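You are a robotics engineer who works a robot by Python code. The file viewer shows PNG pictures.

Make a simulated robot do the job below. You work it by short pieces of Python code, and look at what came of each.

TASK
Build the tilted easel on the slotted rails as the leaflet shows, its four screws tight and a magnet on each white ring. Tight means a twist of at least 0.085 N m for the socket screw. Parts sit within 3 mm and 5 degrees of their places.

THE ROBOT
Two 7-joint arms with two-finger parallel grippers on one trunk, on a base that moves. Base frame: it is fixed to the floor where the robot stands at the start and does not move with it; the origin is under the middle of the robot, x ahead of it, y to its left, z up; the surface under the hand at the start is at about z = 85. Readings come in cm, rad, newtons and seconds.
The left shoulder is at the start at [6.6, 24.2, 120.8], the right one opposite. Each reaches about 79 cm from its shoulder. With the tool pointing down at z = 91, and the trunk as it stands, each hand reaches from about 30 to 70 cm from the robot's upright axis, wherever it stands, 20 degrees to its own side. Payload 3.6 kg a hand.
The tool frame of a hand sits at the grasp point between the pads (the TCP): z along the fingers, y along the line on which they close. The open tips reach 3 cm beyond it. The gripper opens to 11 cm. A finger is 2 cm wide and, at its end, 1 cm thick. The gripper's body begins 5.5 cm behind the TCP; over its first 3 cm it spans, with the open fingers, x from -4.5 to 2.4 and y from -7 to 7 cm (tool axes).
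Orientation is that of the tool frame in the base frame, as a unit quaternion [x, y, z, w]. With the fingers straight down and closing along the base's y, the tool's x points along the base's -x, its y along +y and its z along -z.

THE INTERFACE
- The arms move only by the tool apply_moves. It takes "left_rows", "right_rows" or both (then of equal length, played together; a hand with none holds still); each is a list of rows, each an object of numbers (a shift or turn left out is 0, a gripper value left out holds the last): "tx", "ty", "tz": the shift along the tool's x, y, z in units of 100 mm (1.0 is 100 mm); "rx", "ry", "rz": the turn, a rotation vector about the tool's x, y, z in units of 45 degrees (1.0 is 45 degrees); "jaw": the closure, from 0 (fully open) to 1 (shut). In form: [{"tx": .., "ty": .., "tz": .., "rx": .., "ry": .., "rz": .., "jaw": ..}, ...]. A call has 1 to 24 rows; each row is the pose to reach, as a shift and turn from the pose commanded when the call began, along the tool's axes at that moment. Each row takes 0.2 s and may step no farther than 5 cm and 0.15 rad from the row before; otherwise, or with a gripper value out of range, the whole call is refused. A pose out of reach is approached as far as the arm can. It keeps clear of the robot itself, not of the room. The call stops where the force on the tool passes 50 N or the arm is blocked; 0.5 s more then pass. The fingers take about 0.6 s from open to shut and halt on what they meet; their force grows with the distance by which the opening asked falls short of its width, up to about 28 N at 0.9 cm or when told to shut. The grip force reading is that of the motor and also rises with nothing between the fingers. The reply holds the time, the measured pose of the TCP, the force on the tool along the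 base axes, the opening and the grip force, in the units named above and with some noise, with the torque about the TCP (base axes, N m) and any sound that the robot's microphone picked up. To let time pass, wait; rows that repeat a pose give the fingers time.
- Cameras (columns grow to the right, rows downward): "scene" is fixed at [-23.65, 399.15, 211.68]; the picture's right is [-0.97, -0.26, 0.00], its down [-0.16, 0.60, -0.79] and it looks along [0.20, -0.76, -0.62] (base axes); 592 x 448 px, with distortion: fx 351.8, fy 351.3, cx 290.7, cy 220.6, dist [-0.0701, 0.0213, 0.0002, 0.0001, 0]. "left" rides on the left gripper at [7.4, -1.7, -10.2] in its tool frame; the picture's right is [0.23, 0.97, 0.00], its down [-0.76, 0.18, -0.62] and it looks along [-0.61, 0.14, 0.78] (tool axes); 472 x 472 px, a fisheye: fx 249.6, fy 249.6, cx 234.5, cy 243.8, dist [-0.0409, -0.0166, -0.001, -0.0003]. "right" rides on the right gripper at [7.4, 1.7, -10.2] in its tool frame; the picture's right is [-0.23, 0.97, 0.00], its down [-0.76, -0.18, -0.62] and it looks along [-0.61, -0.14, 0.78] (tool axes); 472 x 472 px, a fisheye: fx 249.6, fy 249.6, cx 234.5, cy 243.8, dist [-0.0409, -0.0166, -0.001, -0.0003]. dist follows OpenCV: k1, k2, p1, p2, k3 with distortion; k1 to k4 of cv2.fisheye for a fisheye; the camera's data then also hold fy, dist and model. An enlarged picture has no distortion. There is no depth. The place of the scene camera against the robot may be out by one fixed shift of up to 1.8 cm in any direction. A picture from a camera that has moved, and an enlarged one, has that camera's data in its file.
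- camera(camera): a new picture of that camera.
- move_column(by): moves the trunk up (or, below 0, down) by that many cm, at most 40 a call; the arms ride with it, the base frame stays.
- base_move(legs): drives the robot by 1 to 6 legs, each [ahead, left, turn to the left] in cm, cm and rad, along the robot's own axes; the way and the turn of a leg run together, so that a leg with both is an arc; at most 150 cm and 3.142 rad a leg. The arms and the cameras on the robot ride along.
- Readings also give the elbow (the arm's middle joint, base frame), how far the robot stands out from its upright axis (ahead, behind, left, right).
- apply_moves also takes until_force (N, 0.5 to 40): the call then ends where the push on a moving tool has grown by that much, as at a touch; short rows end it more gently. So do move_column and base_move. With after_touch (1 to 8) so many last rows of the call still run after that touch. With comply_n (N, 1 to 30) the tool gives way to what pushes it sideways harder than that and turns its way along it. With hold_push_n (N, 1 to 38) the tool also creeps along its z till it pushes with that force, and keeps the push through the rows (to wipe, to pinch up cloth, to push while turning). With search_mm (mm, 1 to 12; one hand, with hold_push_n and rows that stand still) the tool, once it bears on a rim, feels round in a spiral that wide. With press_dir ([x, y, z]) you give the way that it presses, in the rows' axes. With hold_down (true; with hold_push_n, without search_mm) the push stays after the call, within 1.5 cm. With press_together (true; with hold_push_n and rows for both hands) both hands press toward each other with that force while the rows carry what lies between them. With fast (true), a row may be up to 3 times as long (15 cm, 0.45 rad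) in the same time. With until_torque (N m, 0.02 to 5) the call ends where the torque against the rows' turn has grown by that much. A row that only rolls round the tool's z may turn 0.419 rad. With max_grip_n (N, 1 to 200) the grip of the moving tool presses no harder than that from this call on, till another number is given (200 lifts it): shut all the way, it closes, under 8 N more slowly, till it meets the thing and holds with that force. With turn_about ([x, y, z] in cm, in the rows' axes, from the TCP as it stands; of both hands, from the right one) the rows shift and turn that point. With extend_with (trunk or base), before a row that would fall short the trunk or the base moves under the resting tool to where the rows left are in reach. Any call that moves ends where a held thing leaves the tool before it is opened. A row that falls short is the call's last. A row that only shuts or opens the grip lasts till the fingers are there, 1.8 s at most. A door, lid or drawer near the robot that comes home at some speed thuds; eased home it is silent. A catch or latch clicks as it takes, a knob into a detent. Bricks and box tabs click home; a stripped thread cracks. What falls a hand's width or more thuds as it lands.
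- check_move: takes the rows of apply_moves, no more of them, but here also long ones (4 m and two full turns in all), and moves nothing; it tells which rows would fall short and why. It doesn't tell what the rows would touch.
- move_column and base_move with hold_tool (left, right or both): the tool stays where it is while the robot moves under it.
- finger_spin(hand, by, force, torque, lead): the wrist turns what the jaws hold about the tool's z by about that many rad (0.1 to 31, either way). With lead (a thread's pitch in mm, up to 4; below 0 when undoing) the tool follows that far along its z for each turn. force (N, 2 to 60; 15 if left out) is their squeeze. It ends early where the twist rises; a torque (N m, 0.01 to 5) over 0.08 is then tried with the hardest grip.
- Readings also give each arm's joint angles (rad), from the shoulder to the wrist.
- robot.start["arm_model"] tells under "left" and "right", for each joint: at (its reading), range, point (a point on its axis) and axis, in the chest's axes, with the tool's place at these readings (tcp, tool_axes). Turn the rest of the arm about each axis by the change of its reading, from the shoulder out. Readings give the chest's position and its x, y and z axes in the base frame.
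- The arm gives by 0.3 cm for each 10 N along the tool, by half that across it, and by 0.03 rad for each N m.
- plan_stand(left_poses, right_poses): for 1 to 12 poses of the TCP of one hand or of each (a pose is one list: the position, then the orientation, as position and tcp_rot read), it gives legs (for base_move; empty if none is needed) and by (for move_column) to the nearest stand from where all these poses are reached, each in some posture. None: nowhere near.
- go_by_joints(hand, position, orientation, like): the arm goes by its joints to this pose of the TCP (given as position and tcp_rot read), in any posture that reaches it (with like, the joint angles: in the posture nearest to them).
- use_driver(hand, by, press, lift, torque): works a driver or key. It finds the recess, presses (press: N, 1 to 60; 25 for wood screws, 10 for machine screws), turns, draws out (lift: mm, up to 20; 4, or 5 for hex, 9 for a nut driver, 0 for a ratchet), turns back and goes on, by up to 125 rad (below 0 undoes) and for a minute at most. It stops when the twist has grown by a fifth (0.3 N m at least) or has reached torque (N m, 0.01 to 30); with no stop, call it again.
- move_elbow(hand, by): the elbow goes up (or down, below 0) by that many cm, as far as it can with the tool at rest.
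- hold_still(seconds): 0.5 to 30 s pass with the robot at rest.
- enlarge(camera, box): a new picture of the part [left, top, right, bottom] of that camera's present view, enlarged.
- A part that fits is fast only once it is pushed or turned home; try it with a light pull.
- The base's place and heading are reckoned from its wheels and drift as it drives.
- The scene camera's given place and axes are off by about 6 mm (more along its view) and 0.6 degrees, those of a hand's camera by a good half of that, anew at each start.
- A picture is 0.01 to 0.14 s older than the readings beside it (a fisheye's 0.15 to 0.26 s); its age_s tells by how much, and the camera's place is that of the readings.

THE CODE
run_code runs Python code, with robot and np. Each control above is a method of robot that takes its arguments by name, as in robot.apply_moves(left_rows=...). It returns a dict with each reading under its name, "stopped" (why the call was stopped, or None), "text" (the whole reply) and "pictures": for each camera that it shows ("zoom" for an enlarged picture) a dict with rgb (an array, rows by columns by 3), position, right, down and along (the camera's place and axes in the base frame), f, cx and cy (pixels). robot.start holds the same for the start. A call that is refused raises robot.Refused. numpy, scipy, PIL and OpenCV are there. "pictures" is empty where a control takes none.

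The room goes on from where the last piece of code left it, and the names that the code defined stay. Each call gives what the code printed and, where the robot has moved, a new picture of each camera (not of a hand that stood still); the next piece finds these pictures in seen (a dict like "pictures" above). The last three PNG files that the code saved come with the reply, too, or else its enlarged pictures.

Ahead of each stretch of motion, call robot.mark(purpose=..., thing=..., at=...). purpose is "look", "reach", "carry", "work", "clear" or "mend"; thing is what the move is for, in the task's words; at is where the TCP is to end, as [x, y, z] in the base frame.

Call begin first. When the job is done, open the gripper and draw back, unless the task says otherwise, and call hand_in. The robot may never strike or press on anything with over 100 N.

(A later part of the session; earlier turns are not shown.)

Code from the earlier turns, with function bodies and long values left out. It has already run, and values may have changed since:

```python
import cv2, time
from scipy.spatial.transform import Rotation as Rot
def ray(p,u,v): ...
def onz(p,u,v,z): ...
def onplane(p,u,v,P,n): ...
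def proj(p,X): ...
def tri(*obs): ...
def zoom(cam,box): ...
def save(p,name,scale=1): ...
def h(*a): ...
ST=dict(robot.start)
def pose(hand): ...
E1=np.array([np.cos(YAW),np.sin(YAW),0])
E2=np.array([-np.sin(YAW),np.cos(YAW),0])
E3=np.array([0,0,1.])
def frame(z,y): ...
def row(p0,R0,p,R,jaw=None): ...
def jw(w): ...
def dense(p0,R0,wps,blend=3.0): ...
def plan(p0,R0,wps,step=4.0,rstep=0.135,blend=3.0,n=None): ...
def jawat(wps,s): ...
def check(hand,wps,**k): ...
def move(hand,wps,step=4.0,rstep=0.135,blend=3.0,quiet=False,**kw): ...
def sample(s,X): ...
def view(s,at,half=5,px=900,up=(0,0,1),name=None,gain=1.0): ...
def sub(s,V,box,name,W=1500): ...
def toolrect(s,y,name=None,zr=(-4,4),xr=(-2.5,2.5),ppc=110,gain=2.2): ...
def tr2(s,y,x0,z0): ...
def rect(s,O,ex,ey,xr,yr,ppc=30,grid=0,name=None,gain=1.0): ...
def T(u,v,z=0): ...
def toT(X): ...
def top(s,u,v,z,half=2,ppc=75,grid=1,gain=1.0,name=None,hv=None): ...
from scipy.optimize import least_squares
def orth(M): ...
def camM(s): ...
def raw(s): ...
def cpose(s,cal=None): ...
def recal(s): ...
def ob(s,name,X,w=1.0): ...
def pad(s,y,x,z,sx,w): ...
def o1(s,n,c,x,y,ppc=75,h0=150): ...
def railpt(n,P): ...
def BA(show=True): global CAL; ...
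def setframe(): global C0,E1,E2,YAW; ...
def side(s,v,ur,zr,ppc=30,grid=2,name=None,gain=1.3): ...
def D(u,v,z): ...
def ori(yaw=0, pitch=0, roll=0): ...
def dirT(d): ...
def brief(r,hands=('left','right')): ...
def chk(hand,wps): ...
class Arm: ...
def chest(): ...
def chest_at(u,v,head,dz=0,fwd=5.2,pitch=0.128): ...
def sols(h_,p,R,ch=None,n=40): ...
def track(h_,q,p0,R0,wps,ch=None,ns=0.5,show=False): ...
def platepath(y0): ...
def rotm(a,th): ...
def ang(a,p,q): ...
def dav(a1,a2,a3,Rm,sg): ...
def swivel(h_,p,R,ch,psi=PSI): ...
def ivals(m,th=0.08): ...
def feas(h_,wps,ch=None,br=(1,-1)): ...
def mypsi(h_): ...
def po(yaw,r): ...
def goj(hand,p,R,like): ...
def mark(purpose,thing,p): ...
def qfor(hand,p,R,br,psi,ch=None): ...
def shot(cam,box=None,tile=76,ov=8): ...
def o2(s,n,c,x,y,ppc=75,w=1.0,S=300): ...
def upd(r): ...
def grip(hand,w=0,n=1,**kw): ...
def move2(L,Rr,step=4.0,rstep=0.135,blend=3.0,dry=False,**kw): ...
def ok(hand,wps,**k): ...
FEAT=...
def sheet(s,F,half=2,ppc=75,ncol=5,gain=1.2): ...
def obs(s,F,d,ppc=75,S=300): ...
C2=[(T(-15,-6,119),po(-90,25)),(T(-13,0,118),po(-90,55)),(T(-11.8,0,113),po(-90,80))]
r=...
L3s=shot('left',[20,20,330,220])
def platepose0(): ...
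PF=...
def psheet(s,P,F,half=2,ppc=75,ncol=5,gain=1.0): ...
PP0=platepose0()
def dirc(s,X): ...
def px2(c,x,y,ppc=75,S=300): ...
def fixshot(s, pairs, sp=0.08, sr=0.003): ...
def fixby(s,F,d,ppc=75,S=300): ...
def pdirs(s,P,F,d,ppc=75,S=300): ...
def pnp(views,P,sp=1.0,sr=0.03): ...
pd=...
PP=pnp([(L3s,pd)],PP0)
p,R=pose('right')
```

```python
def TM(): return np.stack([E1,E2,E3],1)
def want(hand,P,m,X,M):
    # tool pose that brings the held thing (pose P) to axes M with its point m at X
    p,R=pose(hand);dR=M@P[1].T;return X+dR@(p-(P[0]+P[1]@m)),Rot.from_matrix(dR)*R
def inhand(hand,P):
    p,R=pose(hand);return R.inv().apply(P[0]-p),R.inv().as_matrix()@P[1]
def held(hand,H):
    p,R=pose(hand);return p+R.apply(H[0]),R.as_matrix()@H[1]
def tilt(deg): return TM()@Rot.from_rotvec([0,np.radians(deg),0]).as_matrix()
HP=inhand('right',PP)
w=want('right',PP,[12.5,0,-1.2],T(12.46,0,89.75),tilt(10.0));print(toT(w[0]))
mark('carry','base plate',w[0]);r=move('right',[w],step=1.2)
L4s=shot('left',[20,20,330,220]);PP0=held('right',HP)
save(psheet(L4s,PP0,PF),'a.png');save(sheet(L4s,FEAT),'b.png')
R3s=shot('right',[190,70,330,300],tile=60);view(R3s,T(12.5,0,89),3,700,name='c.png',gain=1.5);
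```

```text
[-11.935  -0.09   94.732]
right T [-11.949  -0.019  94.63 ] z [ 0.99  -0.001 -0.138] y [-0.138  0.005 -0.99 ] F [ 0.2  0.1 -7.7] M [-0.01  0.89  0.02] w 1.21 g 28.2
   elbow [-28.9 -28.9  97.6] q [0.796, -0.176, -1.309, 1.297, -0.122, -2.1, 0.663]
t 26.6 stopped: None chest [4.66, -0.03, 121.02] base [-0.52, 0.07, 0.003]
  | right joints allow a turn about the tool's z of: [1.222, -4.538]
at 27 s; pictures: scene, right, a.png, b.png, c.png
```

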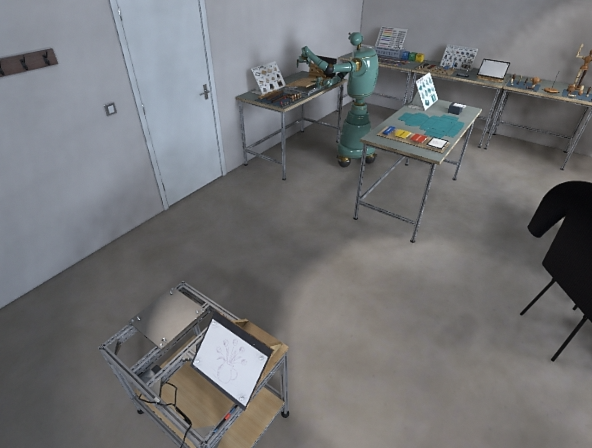

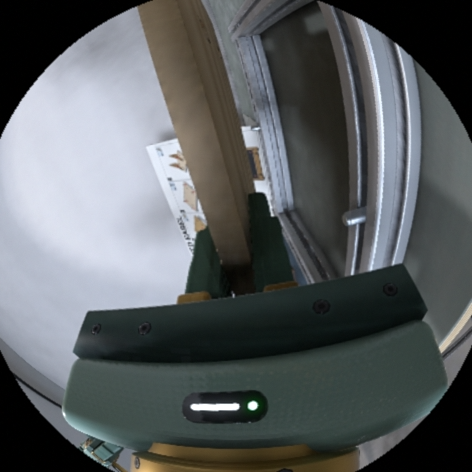

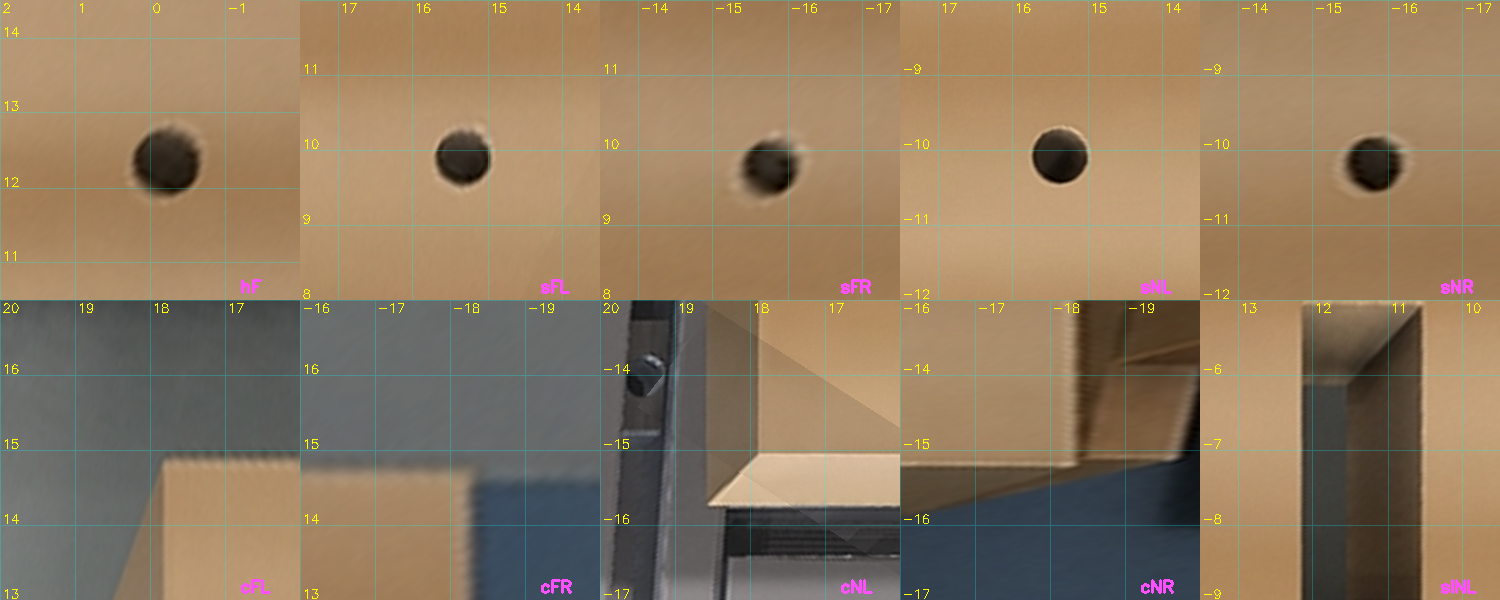

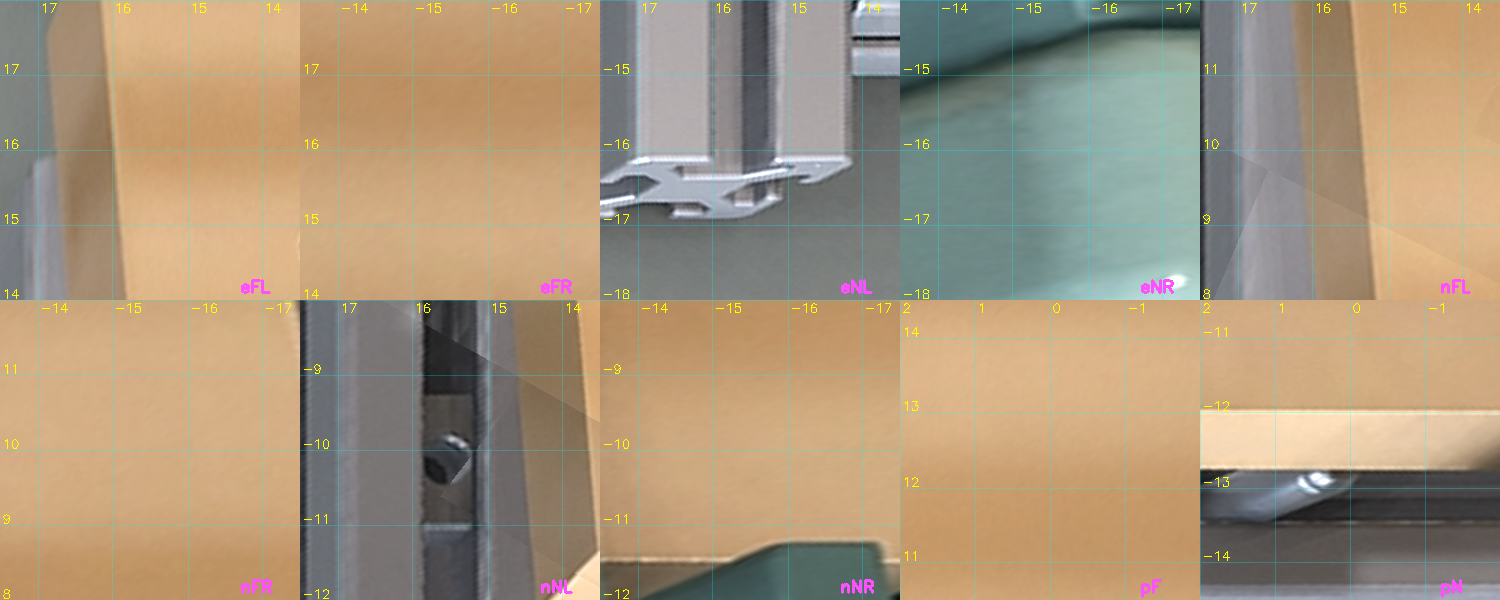

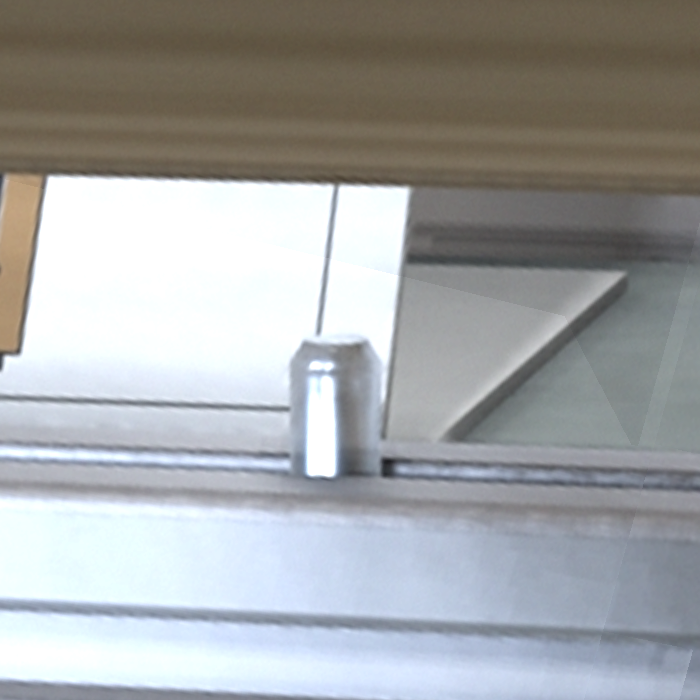

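```python
print(L3s['raw'][0],L4s['raw'][0],np.degrees(Rot.from_matrix(L4s['raw'][1]@L3s['raw'][1].T).as_rotvec()))
print('eNL px',proj(L3s,T(-16,15.5,88.05)),proj(L4s,T(*px2((-16,15.5),743,159),88.05)))
print('nNL px',proj(L3s,T(-10,15.5,87.8)),proj(L4s,T(*px2((-10,15.5),447,459),87.8)))
pd=pdirs(L4s,PP0,PF,dict(hF=(167,162),sFL=(463,157),sFR=(771,167),sNL=(1060,155),sNR=(1375,164),cFL=(163,459),cFR=(472,469),cNL=(758,453),cNR=(1078,466)))
fixby(L4s,FEAT,dict(eNL=(743,159),nNL=(447,459)))
print('check eFL left lip corner',toT(onz(L4s,*proj(L4s,T(16,17,88.05)),88.05)))
PP=pnp([(L4s,pd)],PP0)
def rep(PP):
    for n,m in(('far hole bottom',[12.5,0,-1.2]),('near hole bottom',[-12.5,0,-1.2]),('far L',[15,18,-1.2]),('far R',[15,-18,-1.2])): print(n,toT(PP[0]+PP[1]@m))
rep(PP)
save(np.hstack([top(s,u,v,z,2,75) for s in(L3s,L4s) for u,v,z in((16,16.5,88.05),(0,18.2,85.7),(-12.76,27.4,91.2))]),'a.png')
```

```text
[ 52.5   41.3  124.29] [ 52.52  41.44 124.12] [-0.01   0.197 -0.011]
eNL px [200.705  52.493] [201.692  52.53 ]
nNL px [223.139  74.491] [223.877  74.708]
shot fix [ 0.028 -0.016  0.016] [-0.068 -0.065  0.09 ] cost 0.9
check eFL left lip corner [16.   17.   88.05]
pnp [-0.096 -0.112  0.211] [-0.176  0.189 -0.208] cost 0.4 sd [0.018 0.04  0.035] [0.072 0.071 0.04 ]
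far hole bottom [12.495 -0.071 90.643]
near hole bottom [-12.246   0.007  94.235]
far L [15.023 17.921 90.262]
far R [ 14.915 -18.078  90.305]
at 27 s; pictures: a.png
```

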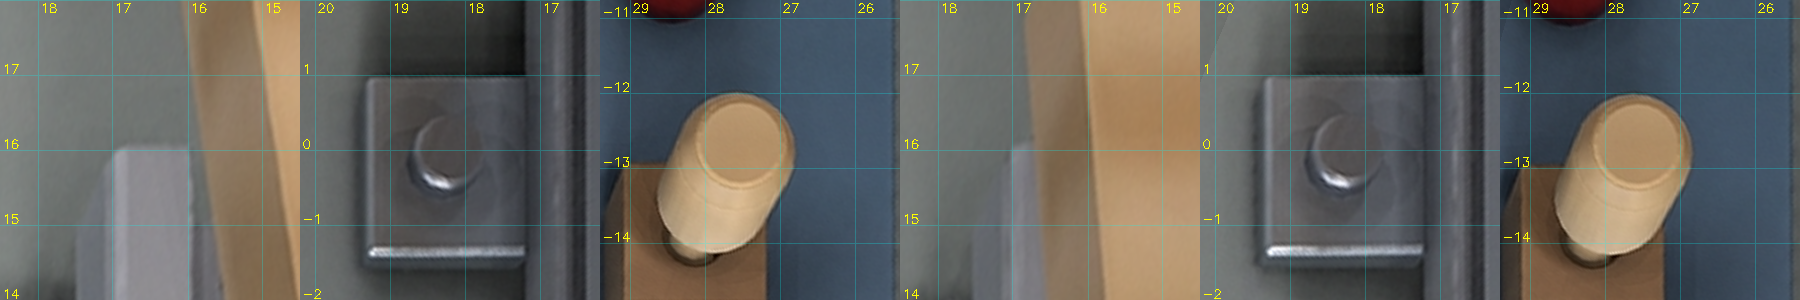

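```python
HP=inhand('right',PP)
def shift(hand,d,step=0.5,dR=None,jaw=None,hold=0,quiet=False,**kw):
    p0,R0=pose(hand);d=np.array(d,float);rv=np.zeros(3) if dR is None else np.array(dR,float)
    n=int(min(24-hold,max(1,np.ceil(np.linalg.norm(d)/step),np.ceil(np.linalg.norm(rv)/0.1))))
    rows=[row(p0,R0,p0+d*a,Rot.from_rotvec(rv*a)*R0,jaw) for a in np.arange(1,n+1)/n];rows+=[rows[-1]]*hold
    r=upd(robot.apply_moves(**{hand+'_rows':rows},**kw))
    if not quiet: brief(r,(hand,))
    return r
mark('carry','base plate',pose('right')[0]+D(0,0,-2.6))
r=shift('right',D(-0.04,0.07,-2.65),0.25,until_force=2.5)
R4s=shot('right',[190,70,330,300],tile=60);view(R4s,T(12.5,0,89),3,700,name='c.png',gain=1.5);
L5s=shot('left',[20,20,330,220]);PP0=held('right',HP);rep(PP0)
save(psheet(L5s,PP0,PF),'a.png');save(sheet(L5s,FEAT),'b.png')
```

```text
right T [-12.04   0.02  92.54] z [ 0.99   0.002 -0.138] y [-0.138  0.002 -0.99 ] F [-0.7  1.  -7.7] M [0.04 0.92 0.08] w 1.21 g 28.3
   elbow [-29.6 -28.9  97.3] q [0.78, -0.182, -1.332, 1.234, -0.152, -2.058, 0.7]
t 29.2 stopped: stopped in row 11 (right hand): the force on the tool changed by as much as was asked; the commanded pose now lies on the row's line, as far along as the tool got chest [4.65, -0.01, 121.02] base [-0.52, 0.07, 0.003]
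  | right joints allow a turn about the tool's z of: [1.047, -4.538]
  | stopped in row 11 (right hand): the force on the tool changed by as much as was asked; the commanded pose now lies on the row's line, as far along as the tool got
far hole bottom [12.402  0.038 88.543]
near hole bottom [-12.337   0.044  92.145]
far L [14.87  18.038 88.109]
far R [ 14.883 -17.962  88.257]
at 29 s; pictures: scene, right, c.png, a.png, b.png
```

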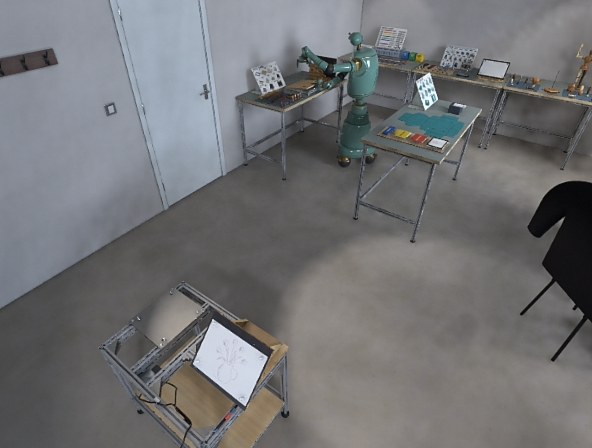

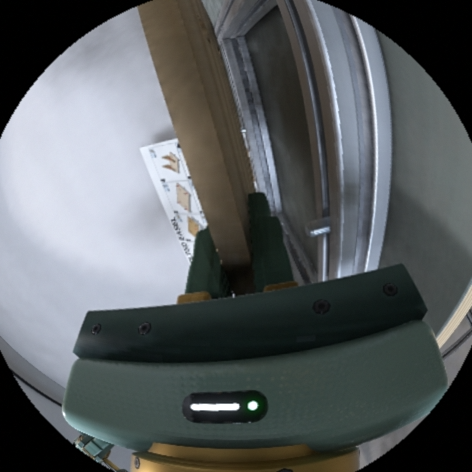

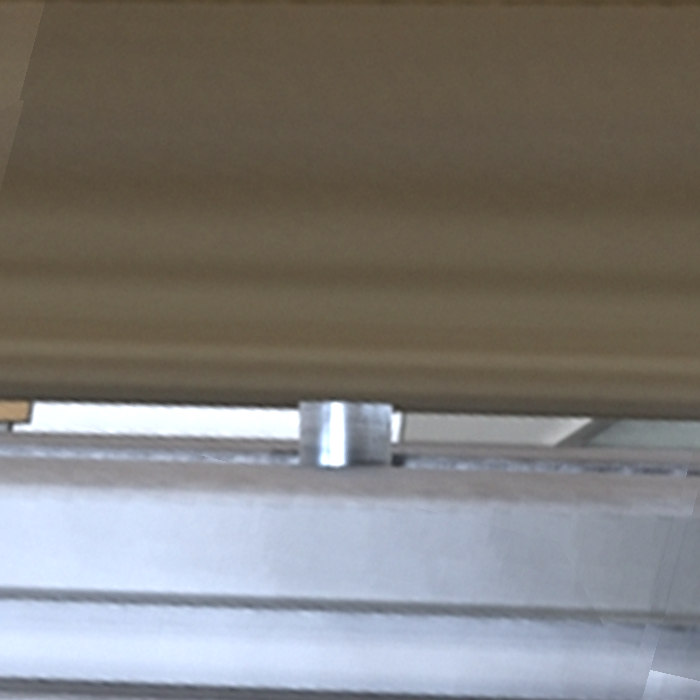

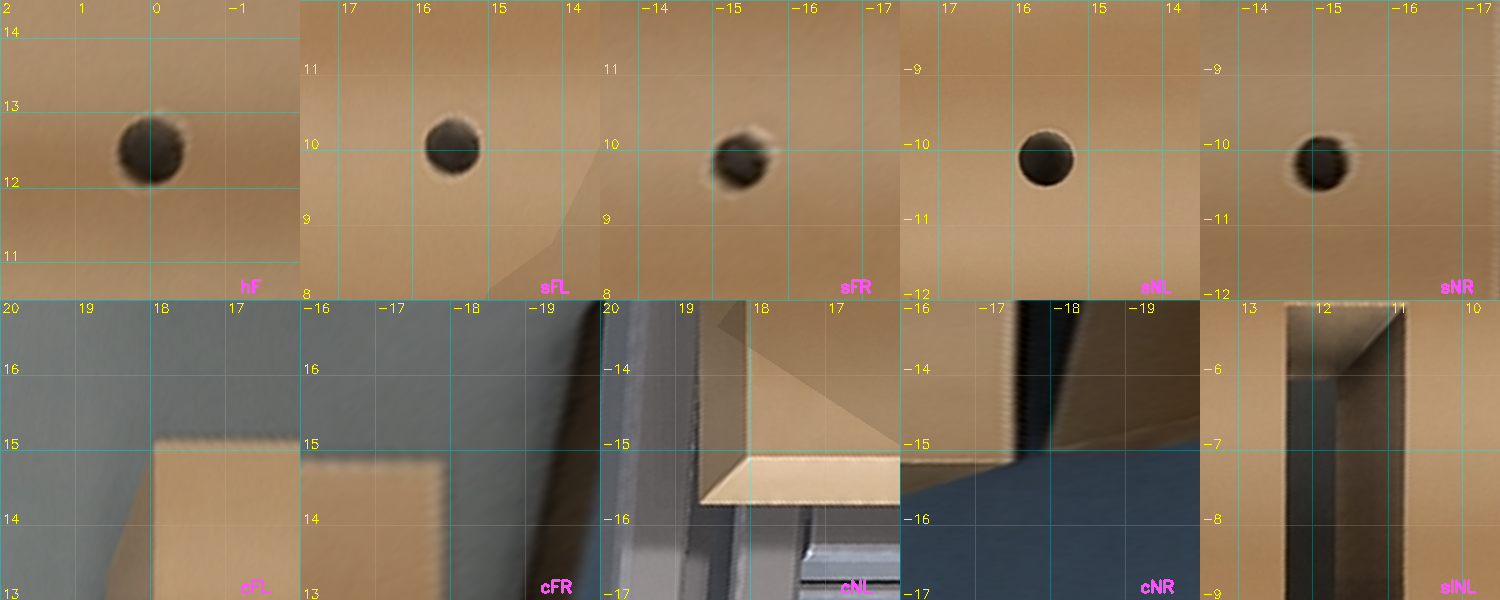

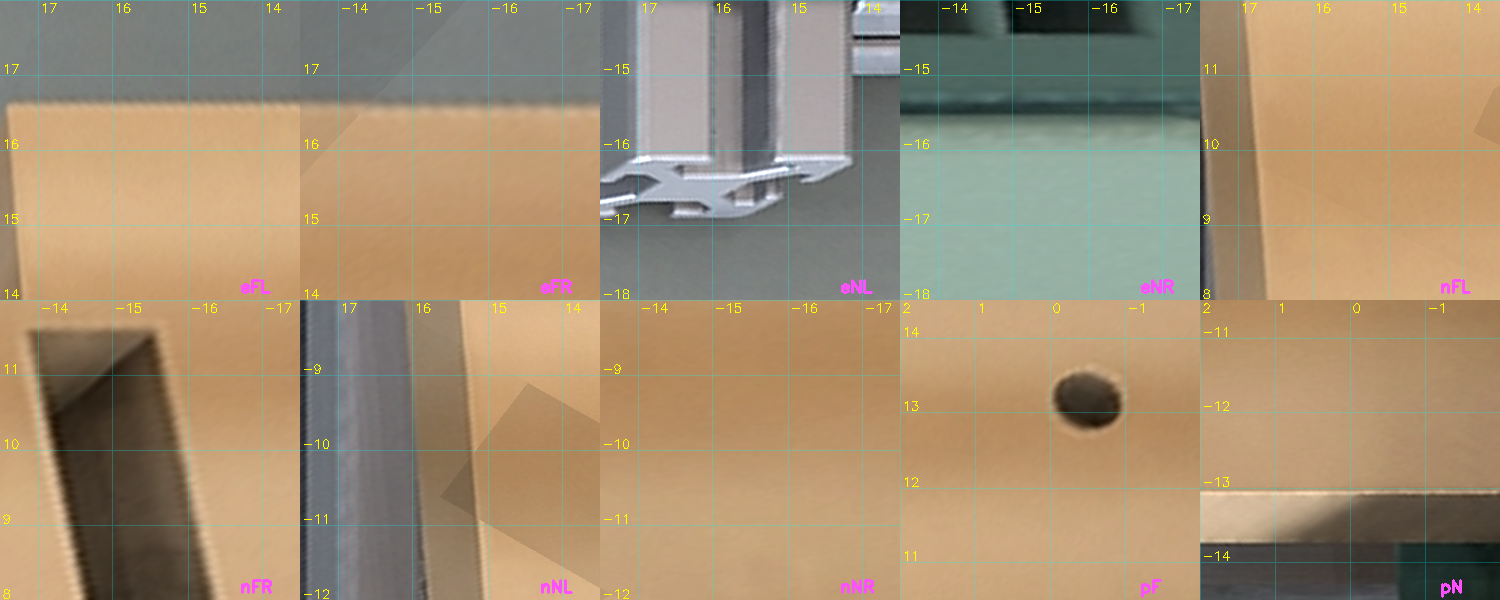

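```python
pd=pdirs(L5s,PP0,PF,dict(hF=(151,151),sFL=(453,146),sFR=(742,160),sNL=(1046,158),sNR=(1322,163),cFL=(154,440),cFR=(445,461),cNL=(748,456),cNR=(1015,462)))
fixshot(L5s,[(T(-16,15.5,88.05),T(*px2((-16,15.5),743,159),88.05)),(T(-10,15.5,87.8),T(*px2((-10,15.5),447,459),87.8))])
PP=pnp([(L5s,pd)],PP0);rep(PP)
rect(L5s,PP[0],PP[1][:,1],PP[1][:,0],(4,-4),(-7,-19),80,1,'a.png');
p,R=pose('right');M=R.as_matrix()
rect(R4s,p+M[:,1]*-0.605,M[:,0],M[:,2],(-2,3),(4,-5),90,1,'b.png',2.0);
```

```text
shot fix [ 0.028 -0.016  0.016] [-0.068 -0.065  0.09 ] cost 0.9
pnp [ 0.08  -0.026  0.012] [ 0.186 -0.459  0.068] cost 0.9 sd [0.019 0.04  0.038] [0.077 0.075 0.041]
far hole bottom [12.506  0.037 88.653]
near hole bottom [-12.262   0.002  92.056]
far L [14.955 18.04  88.297]
far R [ 15.01  -17.96   88.328]
at 29 s; pictures: a.png, b.png
```

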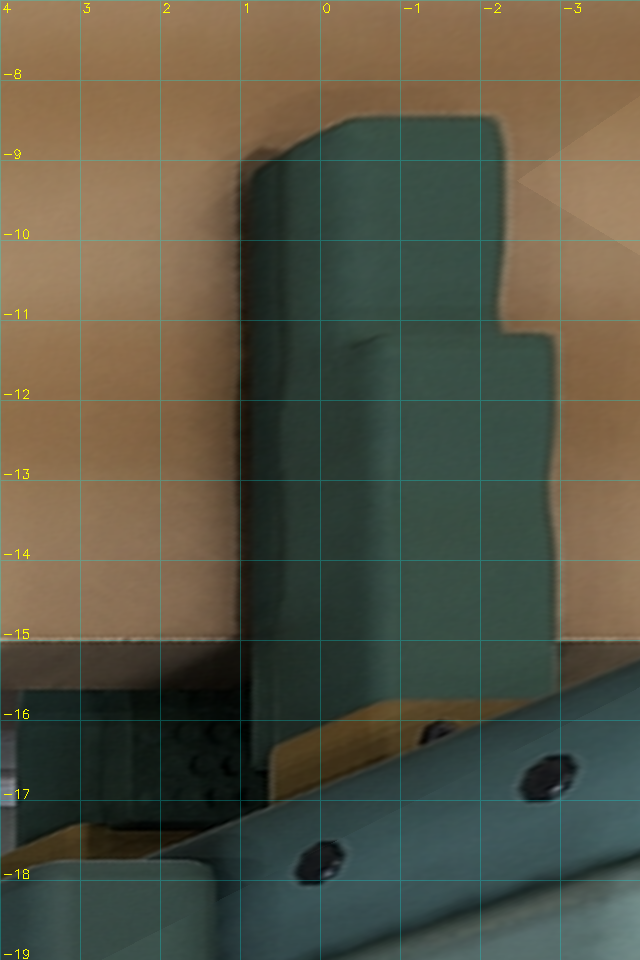

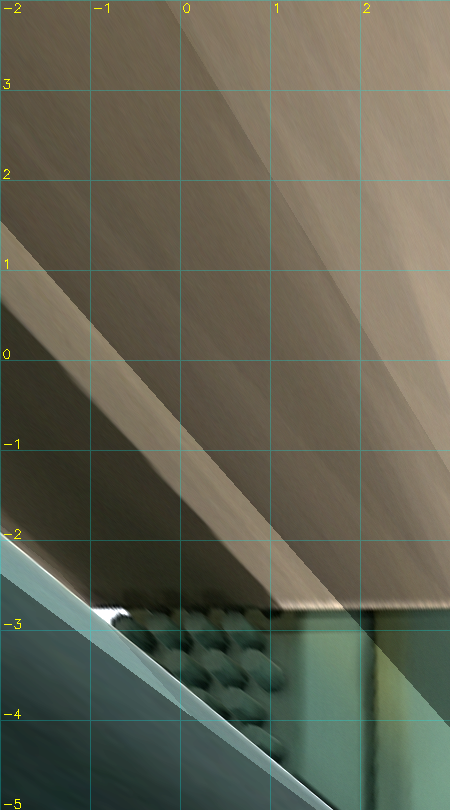

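```python
def rel(hand,steps,quiet=False,**kw):
    # steps: (shift in base axes from the start, rotvec or None, jaw or None)
    p0,R0=pose(hand)
    rows=[row(p0,R0,p0+np.array(s[0],float),(Rot.from_rotvec(s[1]) if len(s)>1 and s[1] is not None else Rot.identity())*R0,s[2] if len(s)>2 else None) for s in steps]
    r=upd(robot.apply_moves(**{hand+'_rows':rows},**kw))
    if not quiet: brief(r,(hand,))
    return r
bk=D(-np.cos(np.radians(7)),0,np.sin(np.radians(7)));d0=D(0,0,-0.42)
mark('carry','base plate',pose('right')[0]+d0+4.9*bk)
r=rel('right',[(d0*0.6,),(d0,),(d0,None,jw(1.75))]+[(d0+bk*a,) for a in(0.3,0.9,1.7,2.6,3.5,4.2,4.7,4.9)])
L6s=shot('left',[20,20,330,220])
th=np.radians(7);PP0=(T(12.5,0,88.33)+tilt(7)@[-12.5,0,1.2],tilt(7))
save(psheet(L6s,PP0,PF),'a.png');save(sheet(L6s,FEAT[2:3]+[('tab',0,18.2,85.7),('hN',-12.5,0,92.6)],ncol=3),'b.png')
rect(L6s,PP0[0],PP0[1][:,1],PP0[1][:,0],(4,-4),(-11,-19),80,1,'c.png');
```

```text
right T [-16.638   0.095  92.71 ] z [ 0.99  -0.006 -0.144] y [-0.143  0.007 -0.99 ] F [ 0.9  0.1 -4.3] M [-0.03  0.07 -0.01] w 1.89 g 1.8
   elbow [-32.4 -28.4  95.7] q [0.679, -0.227, -1.326, 1.295, -0.204, -2.159, 0.707]
t 32.1 stopped: None chest [4.62, -0.02, 121.02] base [-0.52, 0.07, 0.003]
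  | right joints allow a turn about the tool's z of: [0.175, -4.712]
at 32 s; pictures: scene, right, a.png, b.png, c.png
```

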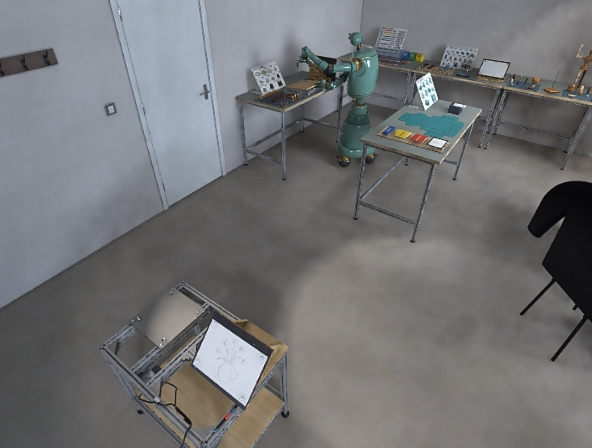

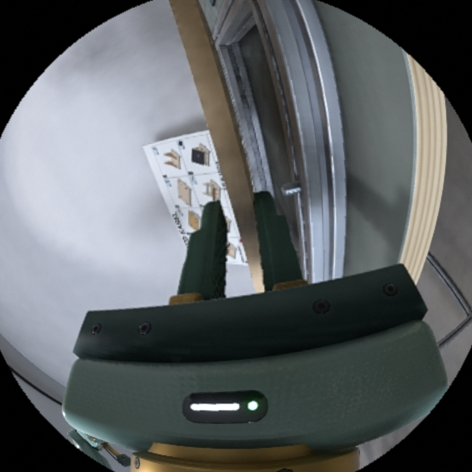

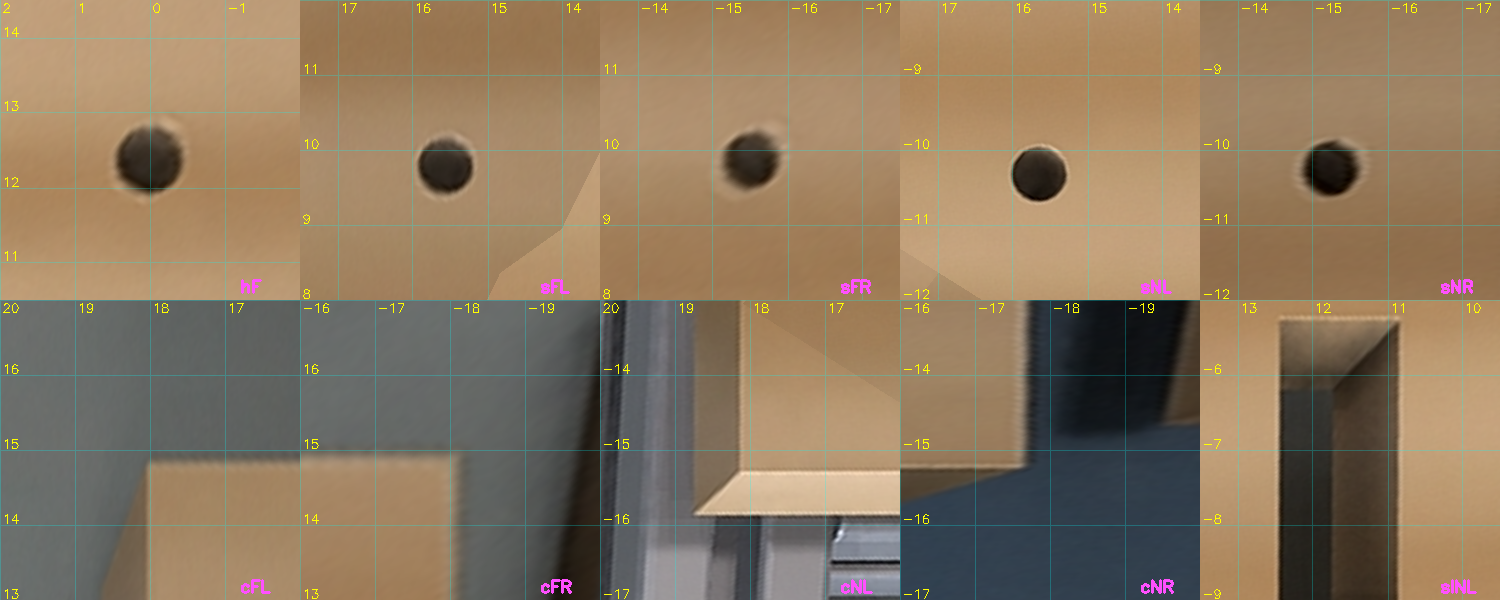

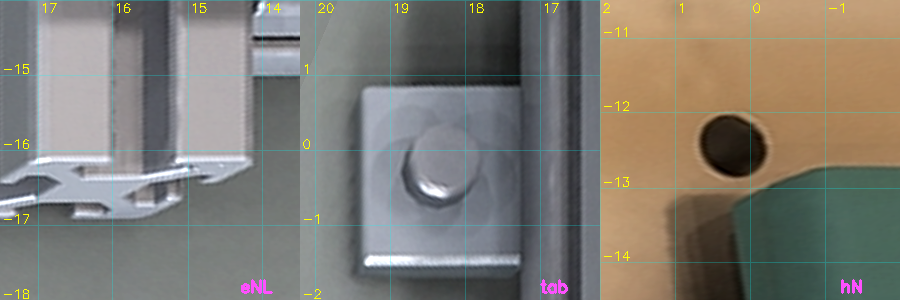

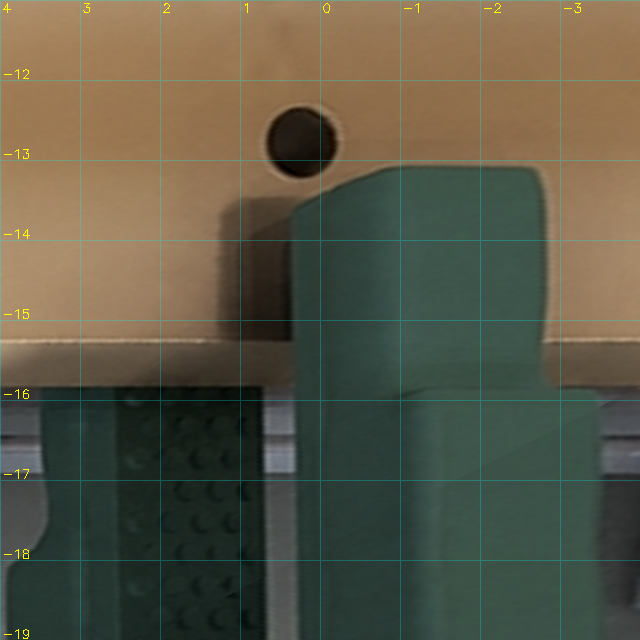

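```python
pd=pdirs(L6s,PP0,PF,dict(hF=(150,160),sFL=(446,165),sFR=(750,159),sNL=(1039,173),sNR=(1330,168),cFL=(148,462),cFR=(458,454),cNL=(740,471),cNR=(1028,467)))
fixshot(L6s,[(T(-16,15.5,88.05),T(*px2((-16,15.5),143,159),88.05)),(T(-10,15.5,87.8),T(*px2((-10,15.5),447,459),87.8))])
PP=pnp([(L6s,pd)],PP0);rep(PP)
dv=-toT(PP[0]+PP[1]@[-12.5,0,-1.2])[1];print(dv)
if abs(dv)<0.3:
    mark('carry','base plate',pose('right')[0]+D(-0.77,dv,-3.9))
    r=rel('right',[(D(-0.25,dv/2,-0.2),),(D(-0.55,dv,-0.7),),(D(-0.7,dv,-1.3),),(D(-0.74,dv,-1.9),),(D(-0.76,dv,-2.3),),(D(-0.77,dv,-2.6),),(D(-0.77,dv,-2.9),),(D(-0.77,dv,-3.2),),(D(-0.77,dv,-3.5),),(D(-0.77,dv,-3.7),),(D(-0.77,dv,-3.9),)],until_force=9)
    L7s=shot('left',[20,20,330,220]);PP0=(T(0,0,89.25),tilt(0))
    save(psheet(L7s,PP0,PF[:9]+[('hN',-12.5,0)]),'a.png')
    R5s=shot('right',[190,70,330,300],tile=60);view(R5s,T(-14,0,88.6),3,700,name='c.png',gain=1.8)
```

```text
shot fix [ 0.028 -0.016  0.016] [-0.068 -0.065  0.09 ] cost 0.9
pnp [-0.046  0.007  0.022] [-0.165 -0.524  0.134] cost 0.4 sd [0.019 0.04  0.038] [0.08  0.077 0.042]
far hole bottom [12.479  0.028 88.464]
near hole bottom [-12.362  -0.022  91.284]
far L [14.921 18.033 88.13 ]
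far R [ 15.004 -17.967  88.234]
0.021708979353100396
right T [-17.644   0.079  88.77 ] z [ 0.99  -0.008 -0.14 ] y [-0.14  0.01 -0.99] F [-0.4  0.2  0.7] M [-0.01 -0.   -0.03] w 1.78 g 0.1
   elbow [-33.1 -28.2  96.2] q [0.681, -0.246, -1.412, 1.162, -0.161, -2.154, 0.846]
t 35.4 stopped: None chest [4.73, 0.07, 121.03] base [-0.52, 0.07, 0.003]
  | right joints allow a turn about the tool's z of: [0.0, -4.712]
at 35 s; pictures: scene, right, a.png, c.png
```

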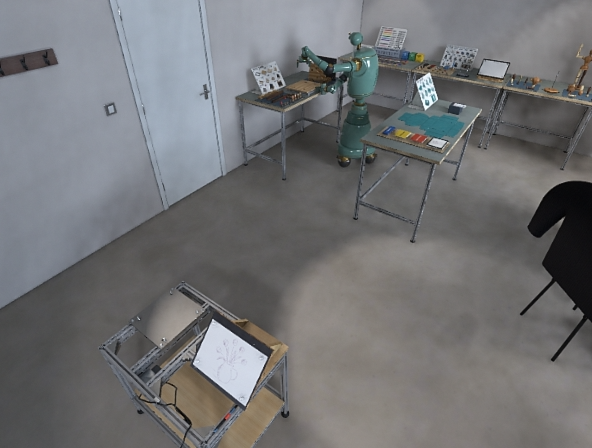

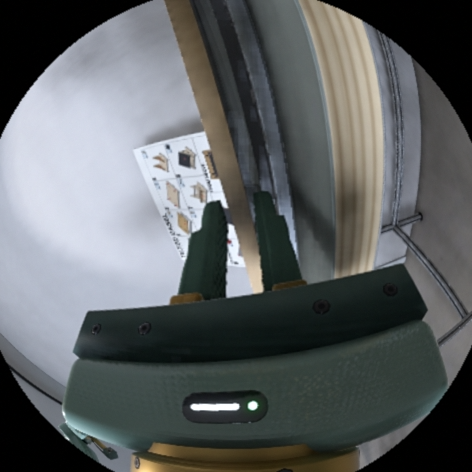

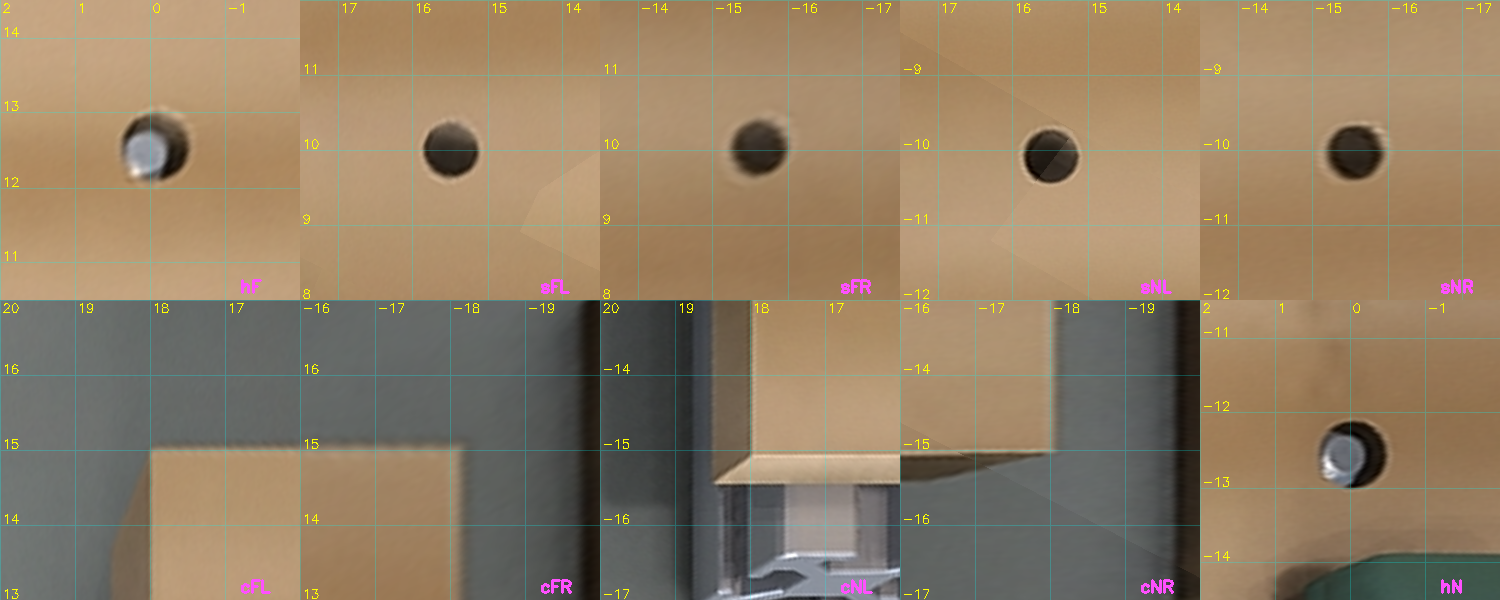

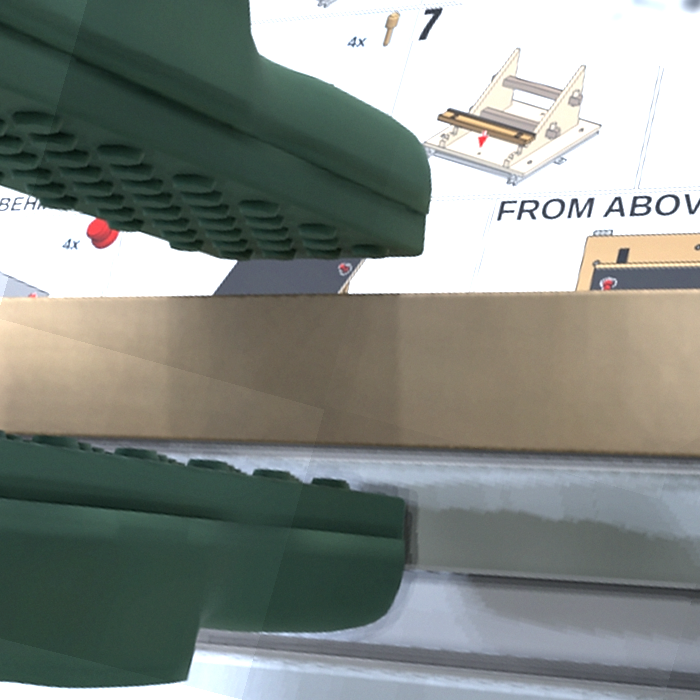

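```python
def Lof(h_,p,R,ch):
    r,L=swivel(h_,p,R,ch);w=0
    if r and -1 in r: w=5*int((r[-1][1]>0.1).sum())
    return '%2.0f/%3d'%(L,w)
JOBS=[('left','s1',T(-12.7,45.8,90.6),ori(0)),('left','s4',T(-12.7,59.3,90.6),ori(0)),('left','hFR',T(10,-15.5,92),ori(-40)),('left','hNR',T(-10,-15.5,92),ori(-40)),('left','hNL',T(-10,15.5,92),ori(0)),('left','bar1',T(0.5,55,89),ori(-90,20)),('left','bar2',T(9.5,55,90),ori(-90,20)),('left','ins0',T(7,43,103),ori(-90,20)),('left','ins1',T(7,14,103),ori(-90,20)),('left','ledge',T(19,42,90),ori(-90)),('left','pegR',T(7,-13.6,107),ori(-90)),('right','ck2',T(6,-38.5,102),ori(180)),('right','ckL',T(3,11.5,104),ori(180)),('right','board',T(3,-47.6,110),ori(180))]
print(' '*22,' '.join('%6s'%j[1] for j in JOBS))
for st in[(-44,0,0,0),(-44,5,-10,0),(-44,10,-15,0),(-42,5,-15,0),(-42,0,-10,0),(-42,8,-20,0),(-42,3,-5,0),(-46,8,-25,0)]:
    print('%-22s'%str(st),' '.join(Lof(j[0],j[2],j[3],chest_at(*st)) for j in JOBS))
SC2=shot('scene',[320,30,400,175],tile=80);view(SC2,T(-50,-20,80),85,900,name='a.png',gain=1.4);print(ST['stands out'])
```

```text
s1     s4    hFR    hNR    hNL   bar1   bar2   ins0   ins1  ledge   pegR    ck2    ckL  board
(-44, 0, 0, 0)         34/ 60 44/ 95 62/  0 49/ 55 30/ 80 55/120 61/  0 51/ 75 44/100 60/200 58/  0 45/ 65 54/ 90 47/ 45
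(-44, 5, -10, 0)       29/ 85 39/ 80 61/  0 50/ 75 28/ 80 50/ 75 56/135 45/ 60 40/ 90 55/190 57/ 70 51/ 80 54/ 50 53/ 65
(-44, 10, -15, 0)      26/  0 35/ 70 63/  0 52/ 40 28/ 85 46/ 80 52/ 95 42/ 55 39/ 95 52/190 59/  0 55/110 54/ 70 57/ 90
(-42, 5, -15, 0)       28/ 65 38/ 65 58/100 47/ 95 24/  0 48/ 95 54/100 43/ 65 36/ 85 52/185 54/ 90 51/ 85 55/  0 53/ 70
(-42, 0, -10, 0)       31/ 70 42/ 80 57/110 44/100 24/  0 52/ 85 57/175 46/ 60 38/ 80 55/190 53/ 85 47/ 75 56/  0 49/ 60
(-42, 8, -20, 0)       25/  0 36/ 55 58/115 48/100 23/  0 45/ 85 51/ 90 40/ 65 35/ 80 49/145 54/ 85 54/105 55/  0 56/ 85
(-42, 3, -5, 0)        30/ 65 40/ 80 61/  0 49/ 55 27/ 75 50/ 85 56/155 46/ 60 40/ 95 55/195 57/ 50 46/ 65 52/ 90 48/ 50
(-46, 8, -25, 0)       28/ 50 38/ 55 59/130 48/115 24/  0 48/ 90 54/105 43/ 65 37/ 75 52/180 55/ 90 60/170 60/  0 62/  0
[65.6, 29.1, 52.8, 30.6]
at 35 s; pictures: a.png
```

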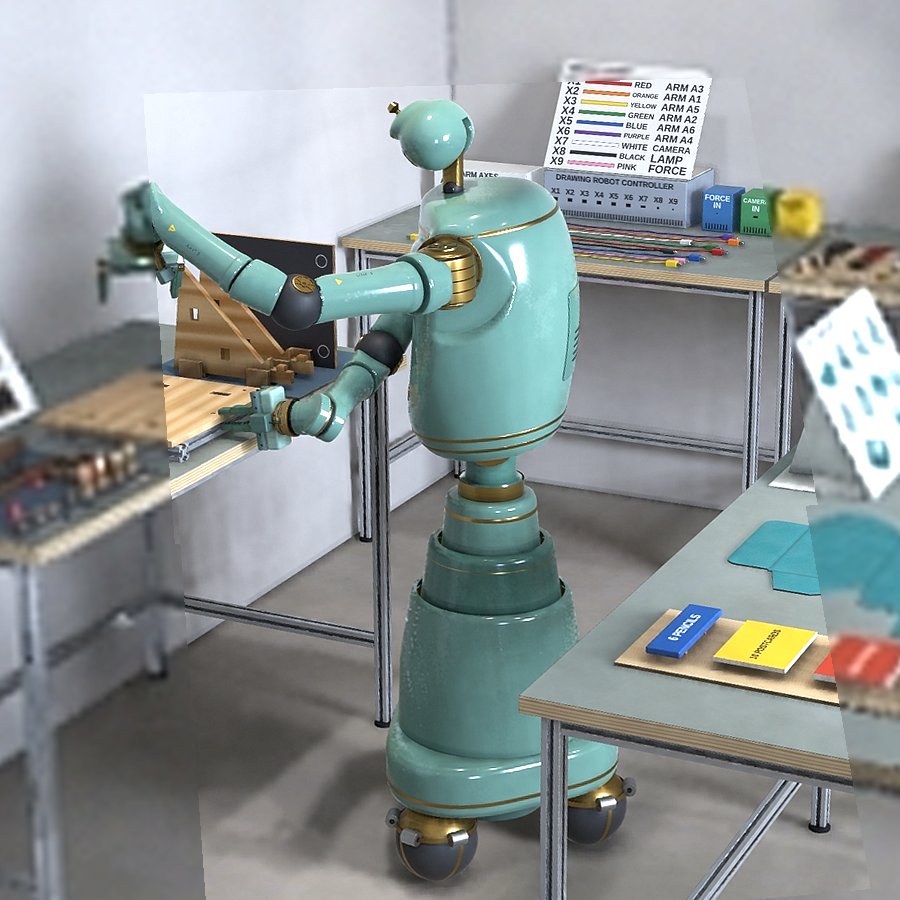

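```python
for st in[(-46.7,-0.5,-15,0),(-44.7,-1.6,-10,0)]:
    print(st);ch=chest_at(*st)
    feas('left',[(T(-12.7,45.8,90.6),ori(0)),(T(-12.7,59.3,90.6),ori(0)),(T(-12.7,45.8,97),ori(0)),(T(10,-15.5,92),ori(-40)),(T(10,-15.5,96),ori(-40)),(T(-10,-15.5,92),ori(-40)),(T(-10,15.5,92),ori(0)),(T(-10,15.5,96),ori(0)),(T(10,15.5,92),ori(0))],ch,(-1,))
    feas('right',[(T(6,-38.5,102),ori(0,25)),(T(6,-30.5,102),ori(0,25)),(T(3,11.5,104),ori(0,25)),(T(3,11.5,110),ori(0,25))],ch,(-1,))
RB=[(T(-19.6,0,89.2),po(-90,82)),(T(-20,-2,97),po(-90,72)),(T(-17,-16,111),po(-110,45)),(T(-14,-30,119),ori(0,35))]
feas('right',RB,br=(-1,));check('right',RB,blend=1.5);
```

```text
(-46.7, -0.5, -15, 0)
[-13.  46.  91.] L34  -1:[(-60, -55), (40, 80), (170, 170), (180, 195)][ 1.9 -2.4  1. ]
[-13.  59.  91.] L45  -1:[(-60, -45), (30, 80), (180, 195)][ 1.8 -2.3  0.5]
[-13.  46.  97.] L33  -1:[(50, 70), (180, 195)][ 2.2 -2.4  1.1]
[ 10. -16.  92.] L58  -1:[(15, 145)][ 2.  -1.7  0.9]
[ 10. -16.  96.] L57  -1:[(15, 145)][ 2.  -1.8  1. ]
[-10. -15.  92.] L45  -1:[(45, 155)][ 1.9 -1.9  1.8]
[-10.  16.  92.] L26  -1:[]
[-10.  16.  96.] L25  -1:[]
[10. 16. 92.] L45  -1:[(40, 125)][ 1.9 -2.   1.6]
[  6. -38. 102.] L46  -1:[(-25, 130)][ 1.6 -1.9  1. ]
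[  6. -30. 102.] L44  -1:[(-15, 135)][ 1.6 -2.   1.3]
[  3.  12. 104.] L55  -1:[]
[  3.  12. 110.] L56  -1:[]
(-44.7, -1.6, -10, 0)
[-13.  46.  91.] L34  -1:[(-60, -55), (40, 80), (165, 170), (180, 195)][ 1.9 -2.5  1. ]
[-13.  59.  91.] L45  -1:[(-60, -45), (30, 80), (180, 195)][ 1.8 -2.2  0.4]
[-13.  46.  97.] L33  -1:[(50, 75), (180, 195)][ 2.2 -2.4  1.1]
[ 10. -16.  92.] L58  -1:[(25, 145)][ 2.  -1.7  0.9]
[ 10. -16.  96.] L57  -1:[(25, 145)][ 2.  -1.8  1. ]
[-10. -15.  92.] L44  -1:[(45, 150)][ 1.9 -2.   1.8]
[-10.  16.  92.] L26  -1:[]
[-10.  16.  96.] L25  -1:[]
[10. 16. 92.] L45  -1:[(40, 130)][ 1.9 -2.   1.6]
[  6. -38. 102.] L42  -1:[(-30, -25), (10, 120)][ 1.6 -2.1  1.2]
[  6. -30. 102.] L40  -1:[(20, 130)][ 1.6 -2.2  1.4]
[  3.  12. 104.] L53  -1:[]
[  3.  12. 110.] L53  -1:[]
[-20.  -0.  89.] L53  -1:[(20, 85)][ 0.1 -2.3  1. ]
[-20.  -2.  97.] L46  -1:[(15, 50)][ 0.2 -2.6  0.8]
[-17. -16. 111.] L35  -1:[(115, 180)][ 2.3 -2.3  1.8]
[-14. -30. 119.] L27  -1:[(90, 125)][ 2.5 -2.5  2.8]
19 every row is in reach
at 35 s; pictures: scene
```

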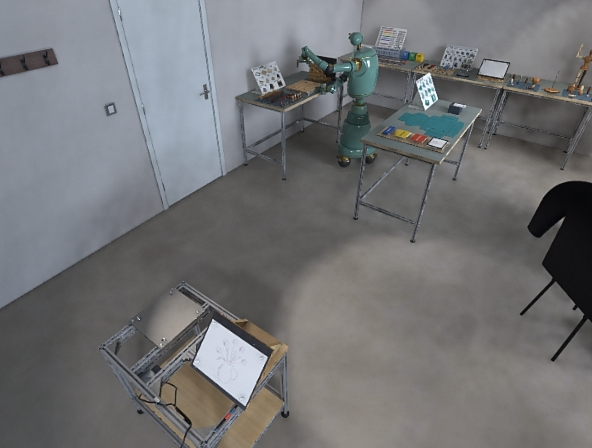

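```python
def ori2(yaw,fwd=0,left=0): return Rot.from_rotvec(-E2*np.radians(fwd))*Rot.from_rotvec(E1*np.radians(left))*ori(yaw)
print(dirT(ori2(180,30,10).apply([0,0,1])))
ch=chest_at(-46.7,-0.5,-15,0)
feas('left',[(T(-12.7,45.8,90.6),ori(-90)),(T(-12.7,59.3,90.6),ori(-90)),(T(10,-15.5,92),ori(-90)),(T(-10,-15.5,92),ori(-90)),(T(-10,15.5,92),ori(-90)),(T(-10,15.5,96),ori(-90)),(T(-12,30,99),ori(-90)),(T(10,15.5,92),ori(-90))],ch,(-1,))
feas('right',[(T(6,-38.5,102),ori2(180,25)),(T(3,11.5,104),ori2(180,25)),(T(3,11.5,110),ori2(180,25))],ch,(-1,))
RB=[(T(-19.8,0,89.3),ori2(90,82)),(T(-19.5,-2,97),ori2(90,70)),(T(-14,-14,111),ori2(125,42)),(T(-8,-28,120),ori2(180,25),jw(4))]
feas('right',RB,br=(-1,))
if ok('right',RB,blend=1.5):
    mark('clear','base plate',RB[-1][0]);move('right',RB,blend=1.5)
```

```text
[ 0.492  0.174 -0.853]
[-13.  46.  91.] L34  -1:[(-60, -55), (40, 80), (170, 170), (185, 195)][ 1.9 -2.4 -0.6]
[-13.  59.  91.] L45  -1:[(-60, -45), (30, 80), (180, 185)][ 1.8 -2.3 -1.1]
[ 10. -16.  92.] L58  -1:[(15, 145)][ 2.  -1.7  0.1]
[-10. -15.  92.] L45  -1:[(45, 155)][ 1.9 -1.9  0.9]
[-10.  16.  92.] L26  -1:[]
[-10.  16.  96.] L25  -1:[]
[-12.  30.  99.] L24  -1:[]
[10. 16. 92.] L45  -1:[(40, 125)][ 1.9 -2.   0. ]
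[  6. -38. 102.] L46  -1:[(-25, 130)][ 1.6 -1.9 -2.1]
[  3.  12. 104.] L55  -1:[]
[  3.  12. 110.] L56  -1:[]
[-20.  -0.  89.] L53  -1:[(20, 85)][ 0.1 -2.3  1. ]
[-20.  -2.  97.] L46  -1:[(15, 50), (115, 115)][ 0.3 -2.6  0.8]
[-14. -14. 111.] L35  -1:[(95, 175)][ 2.  -2.4  0.8]
[ -8. -28. 120.] L36  -1:[(80, 135)][ 2.4 -2.3 -0.8]
17 every row is in reach
right T [ -7.668 -27.994 120.23 ] z [ 0.419  0.005 -0.908] y [ 0.009 -1.    -0.002] F [ 0.1 -0.4  0.5] M [0.01 0.01 0.  ] w 4.0 g 0.2
   elbow [-15.4 -55.  127.6] q [1.946, 0.833, -1.306, 2.047, 2.419, -2.429, -0.682]
t 40.6 stopped: None chest [4.38, 0.01, 121.35] base [-0.52, 0.07, 0.003]
  | right joints allow a turn about the tool's z of: [4.363, -2.618]
at 41 s; pictures: scene, right
```

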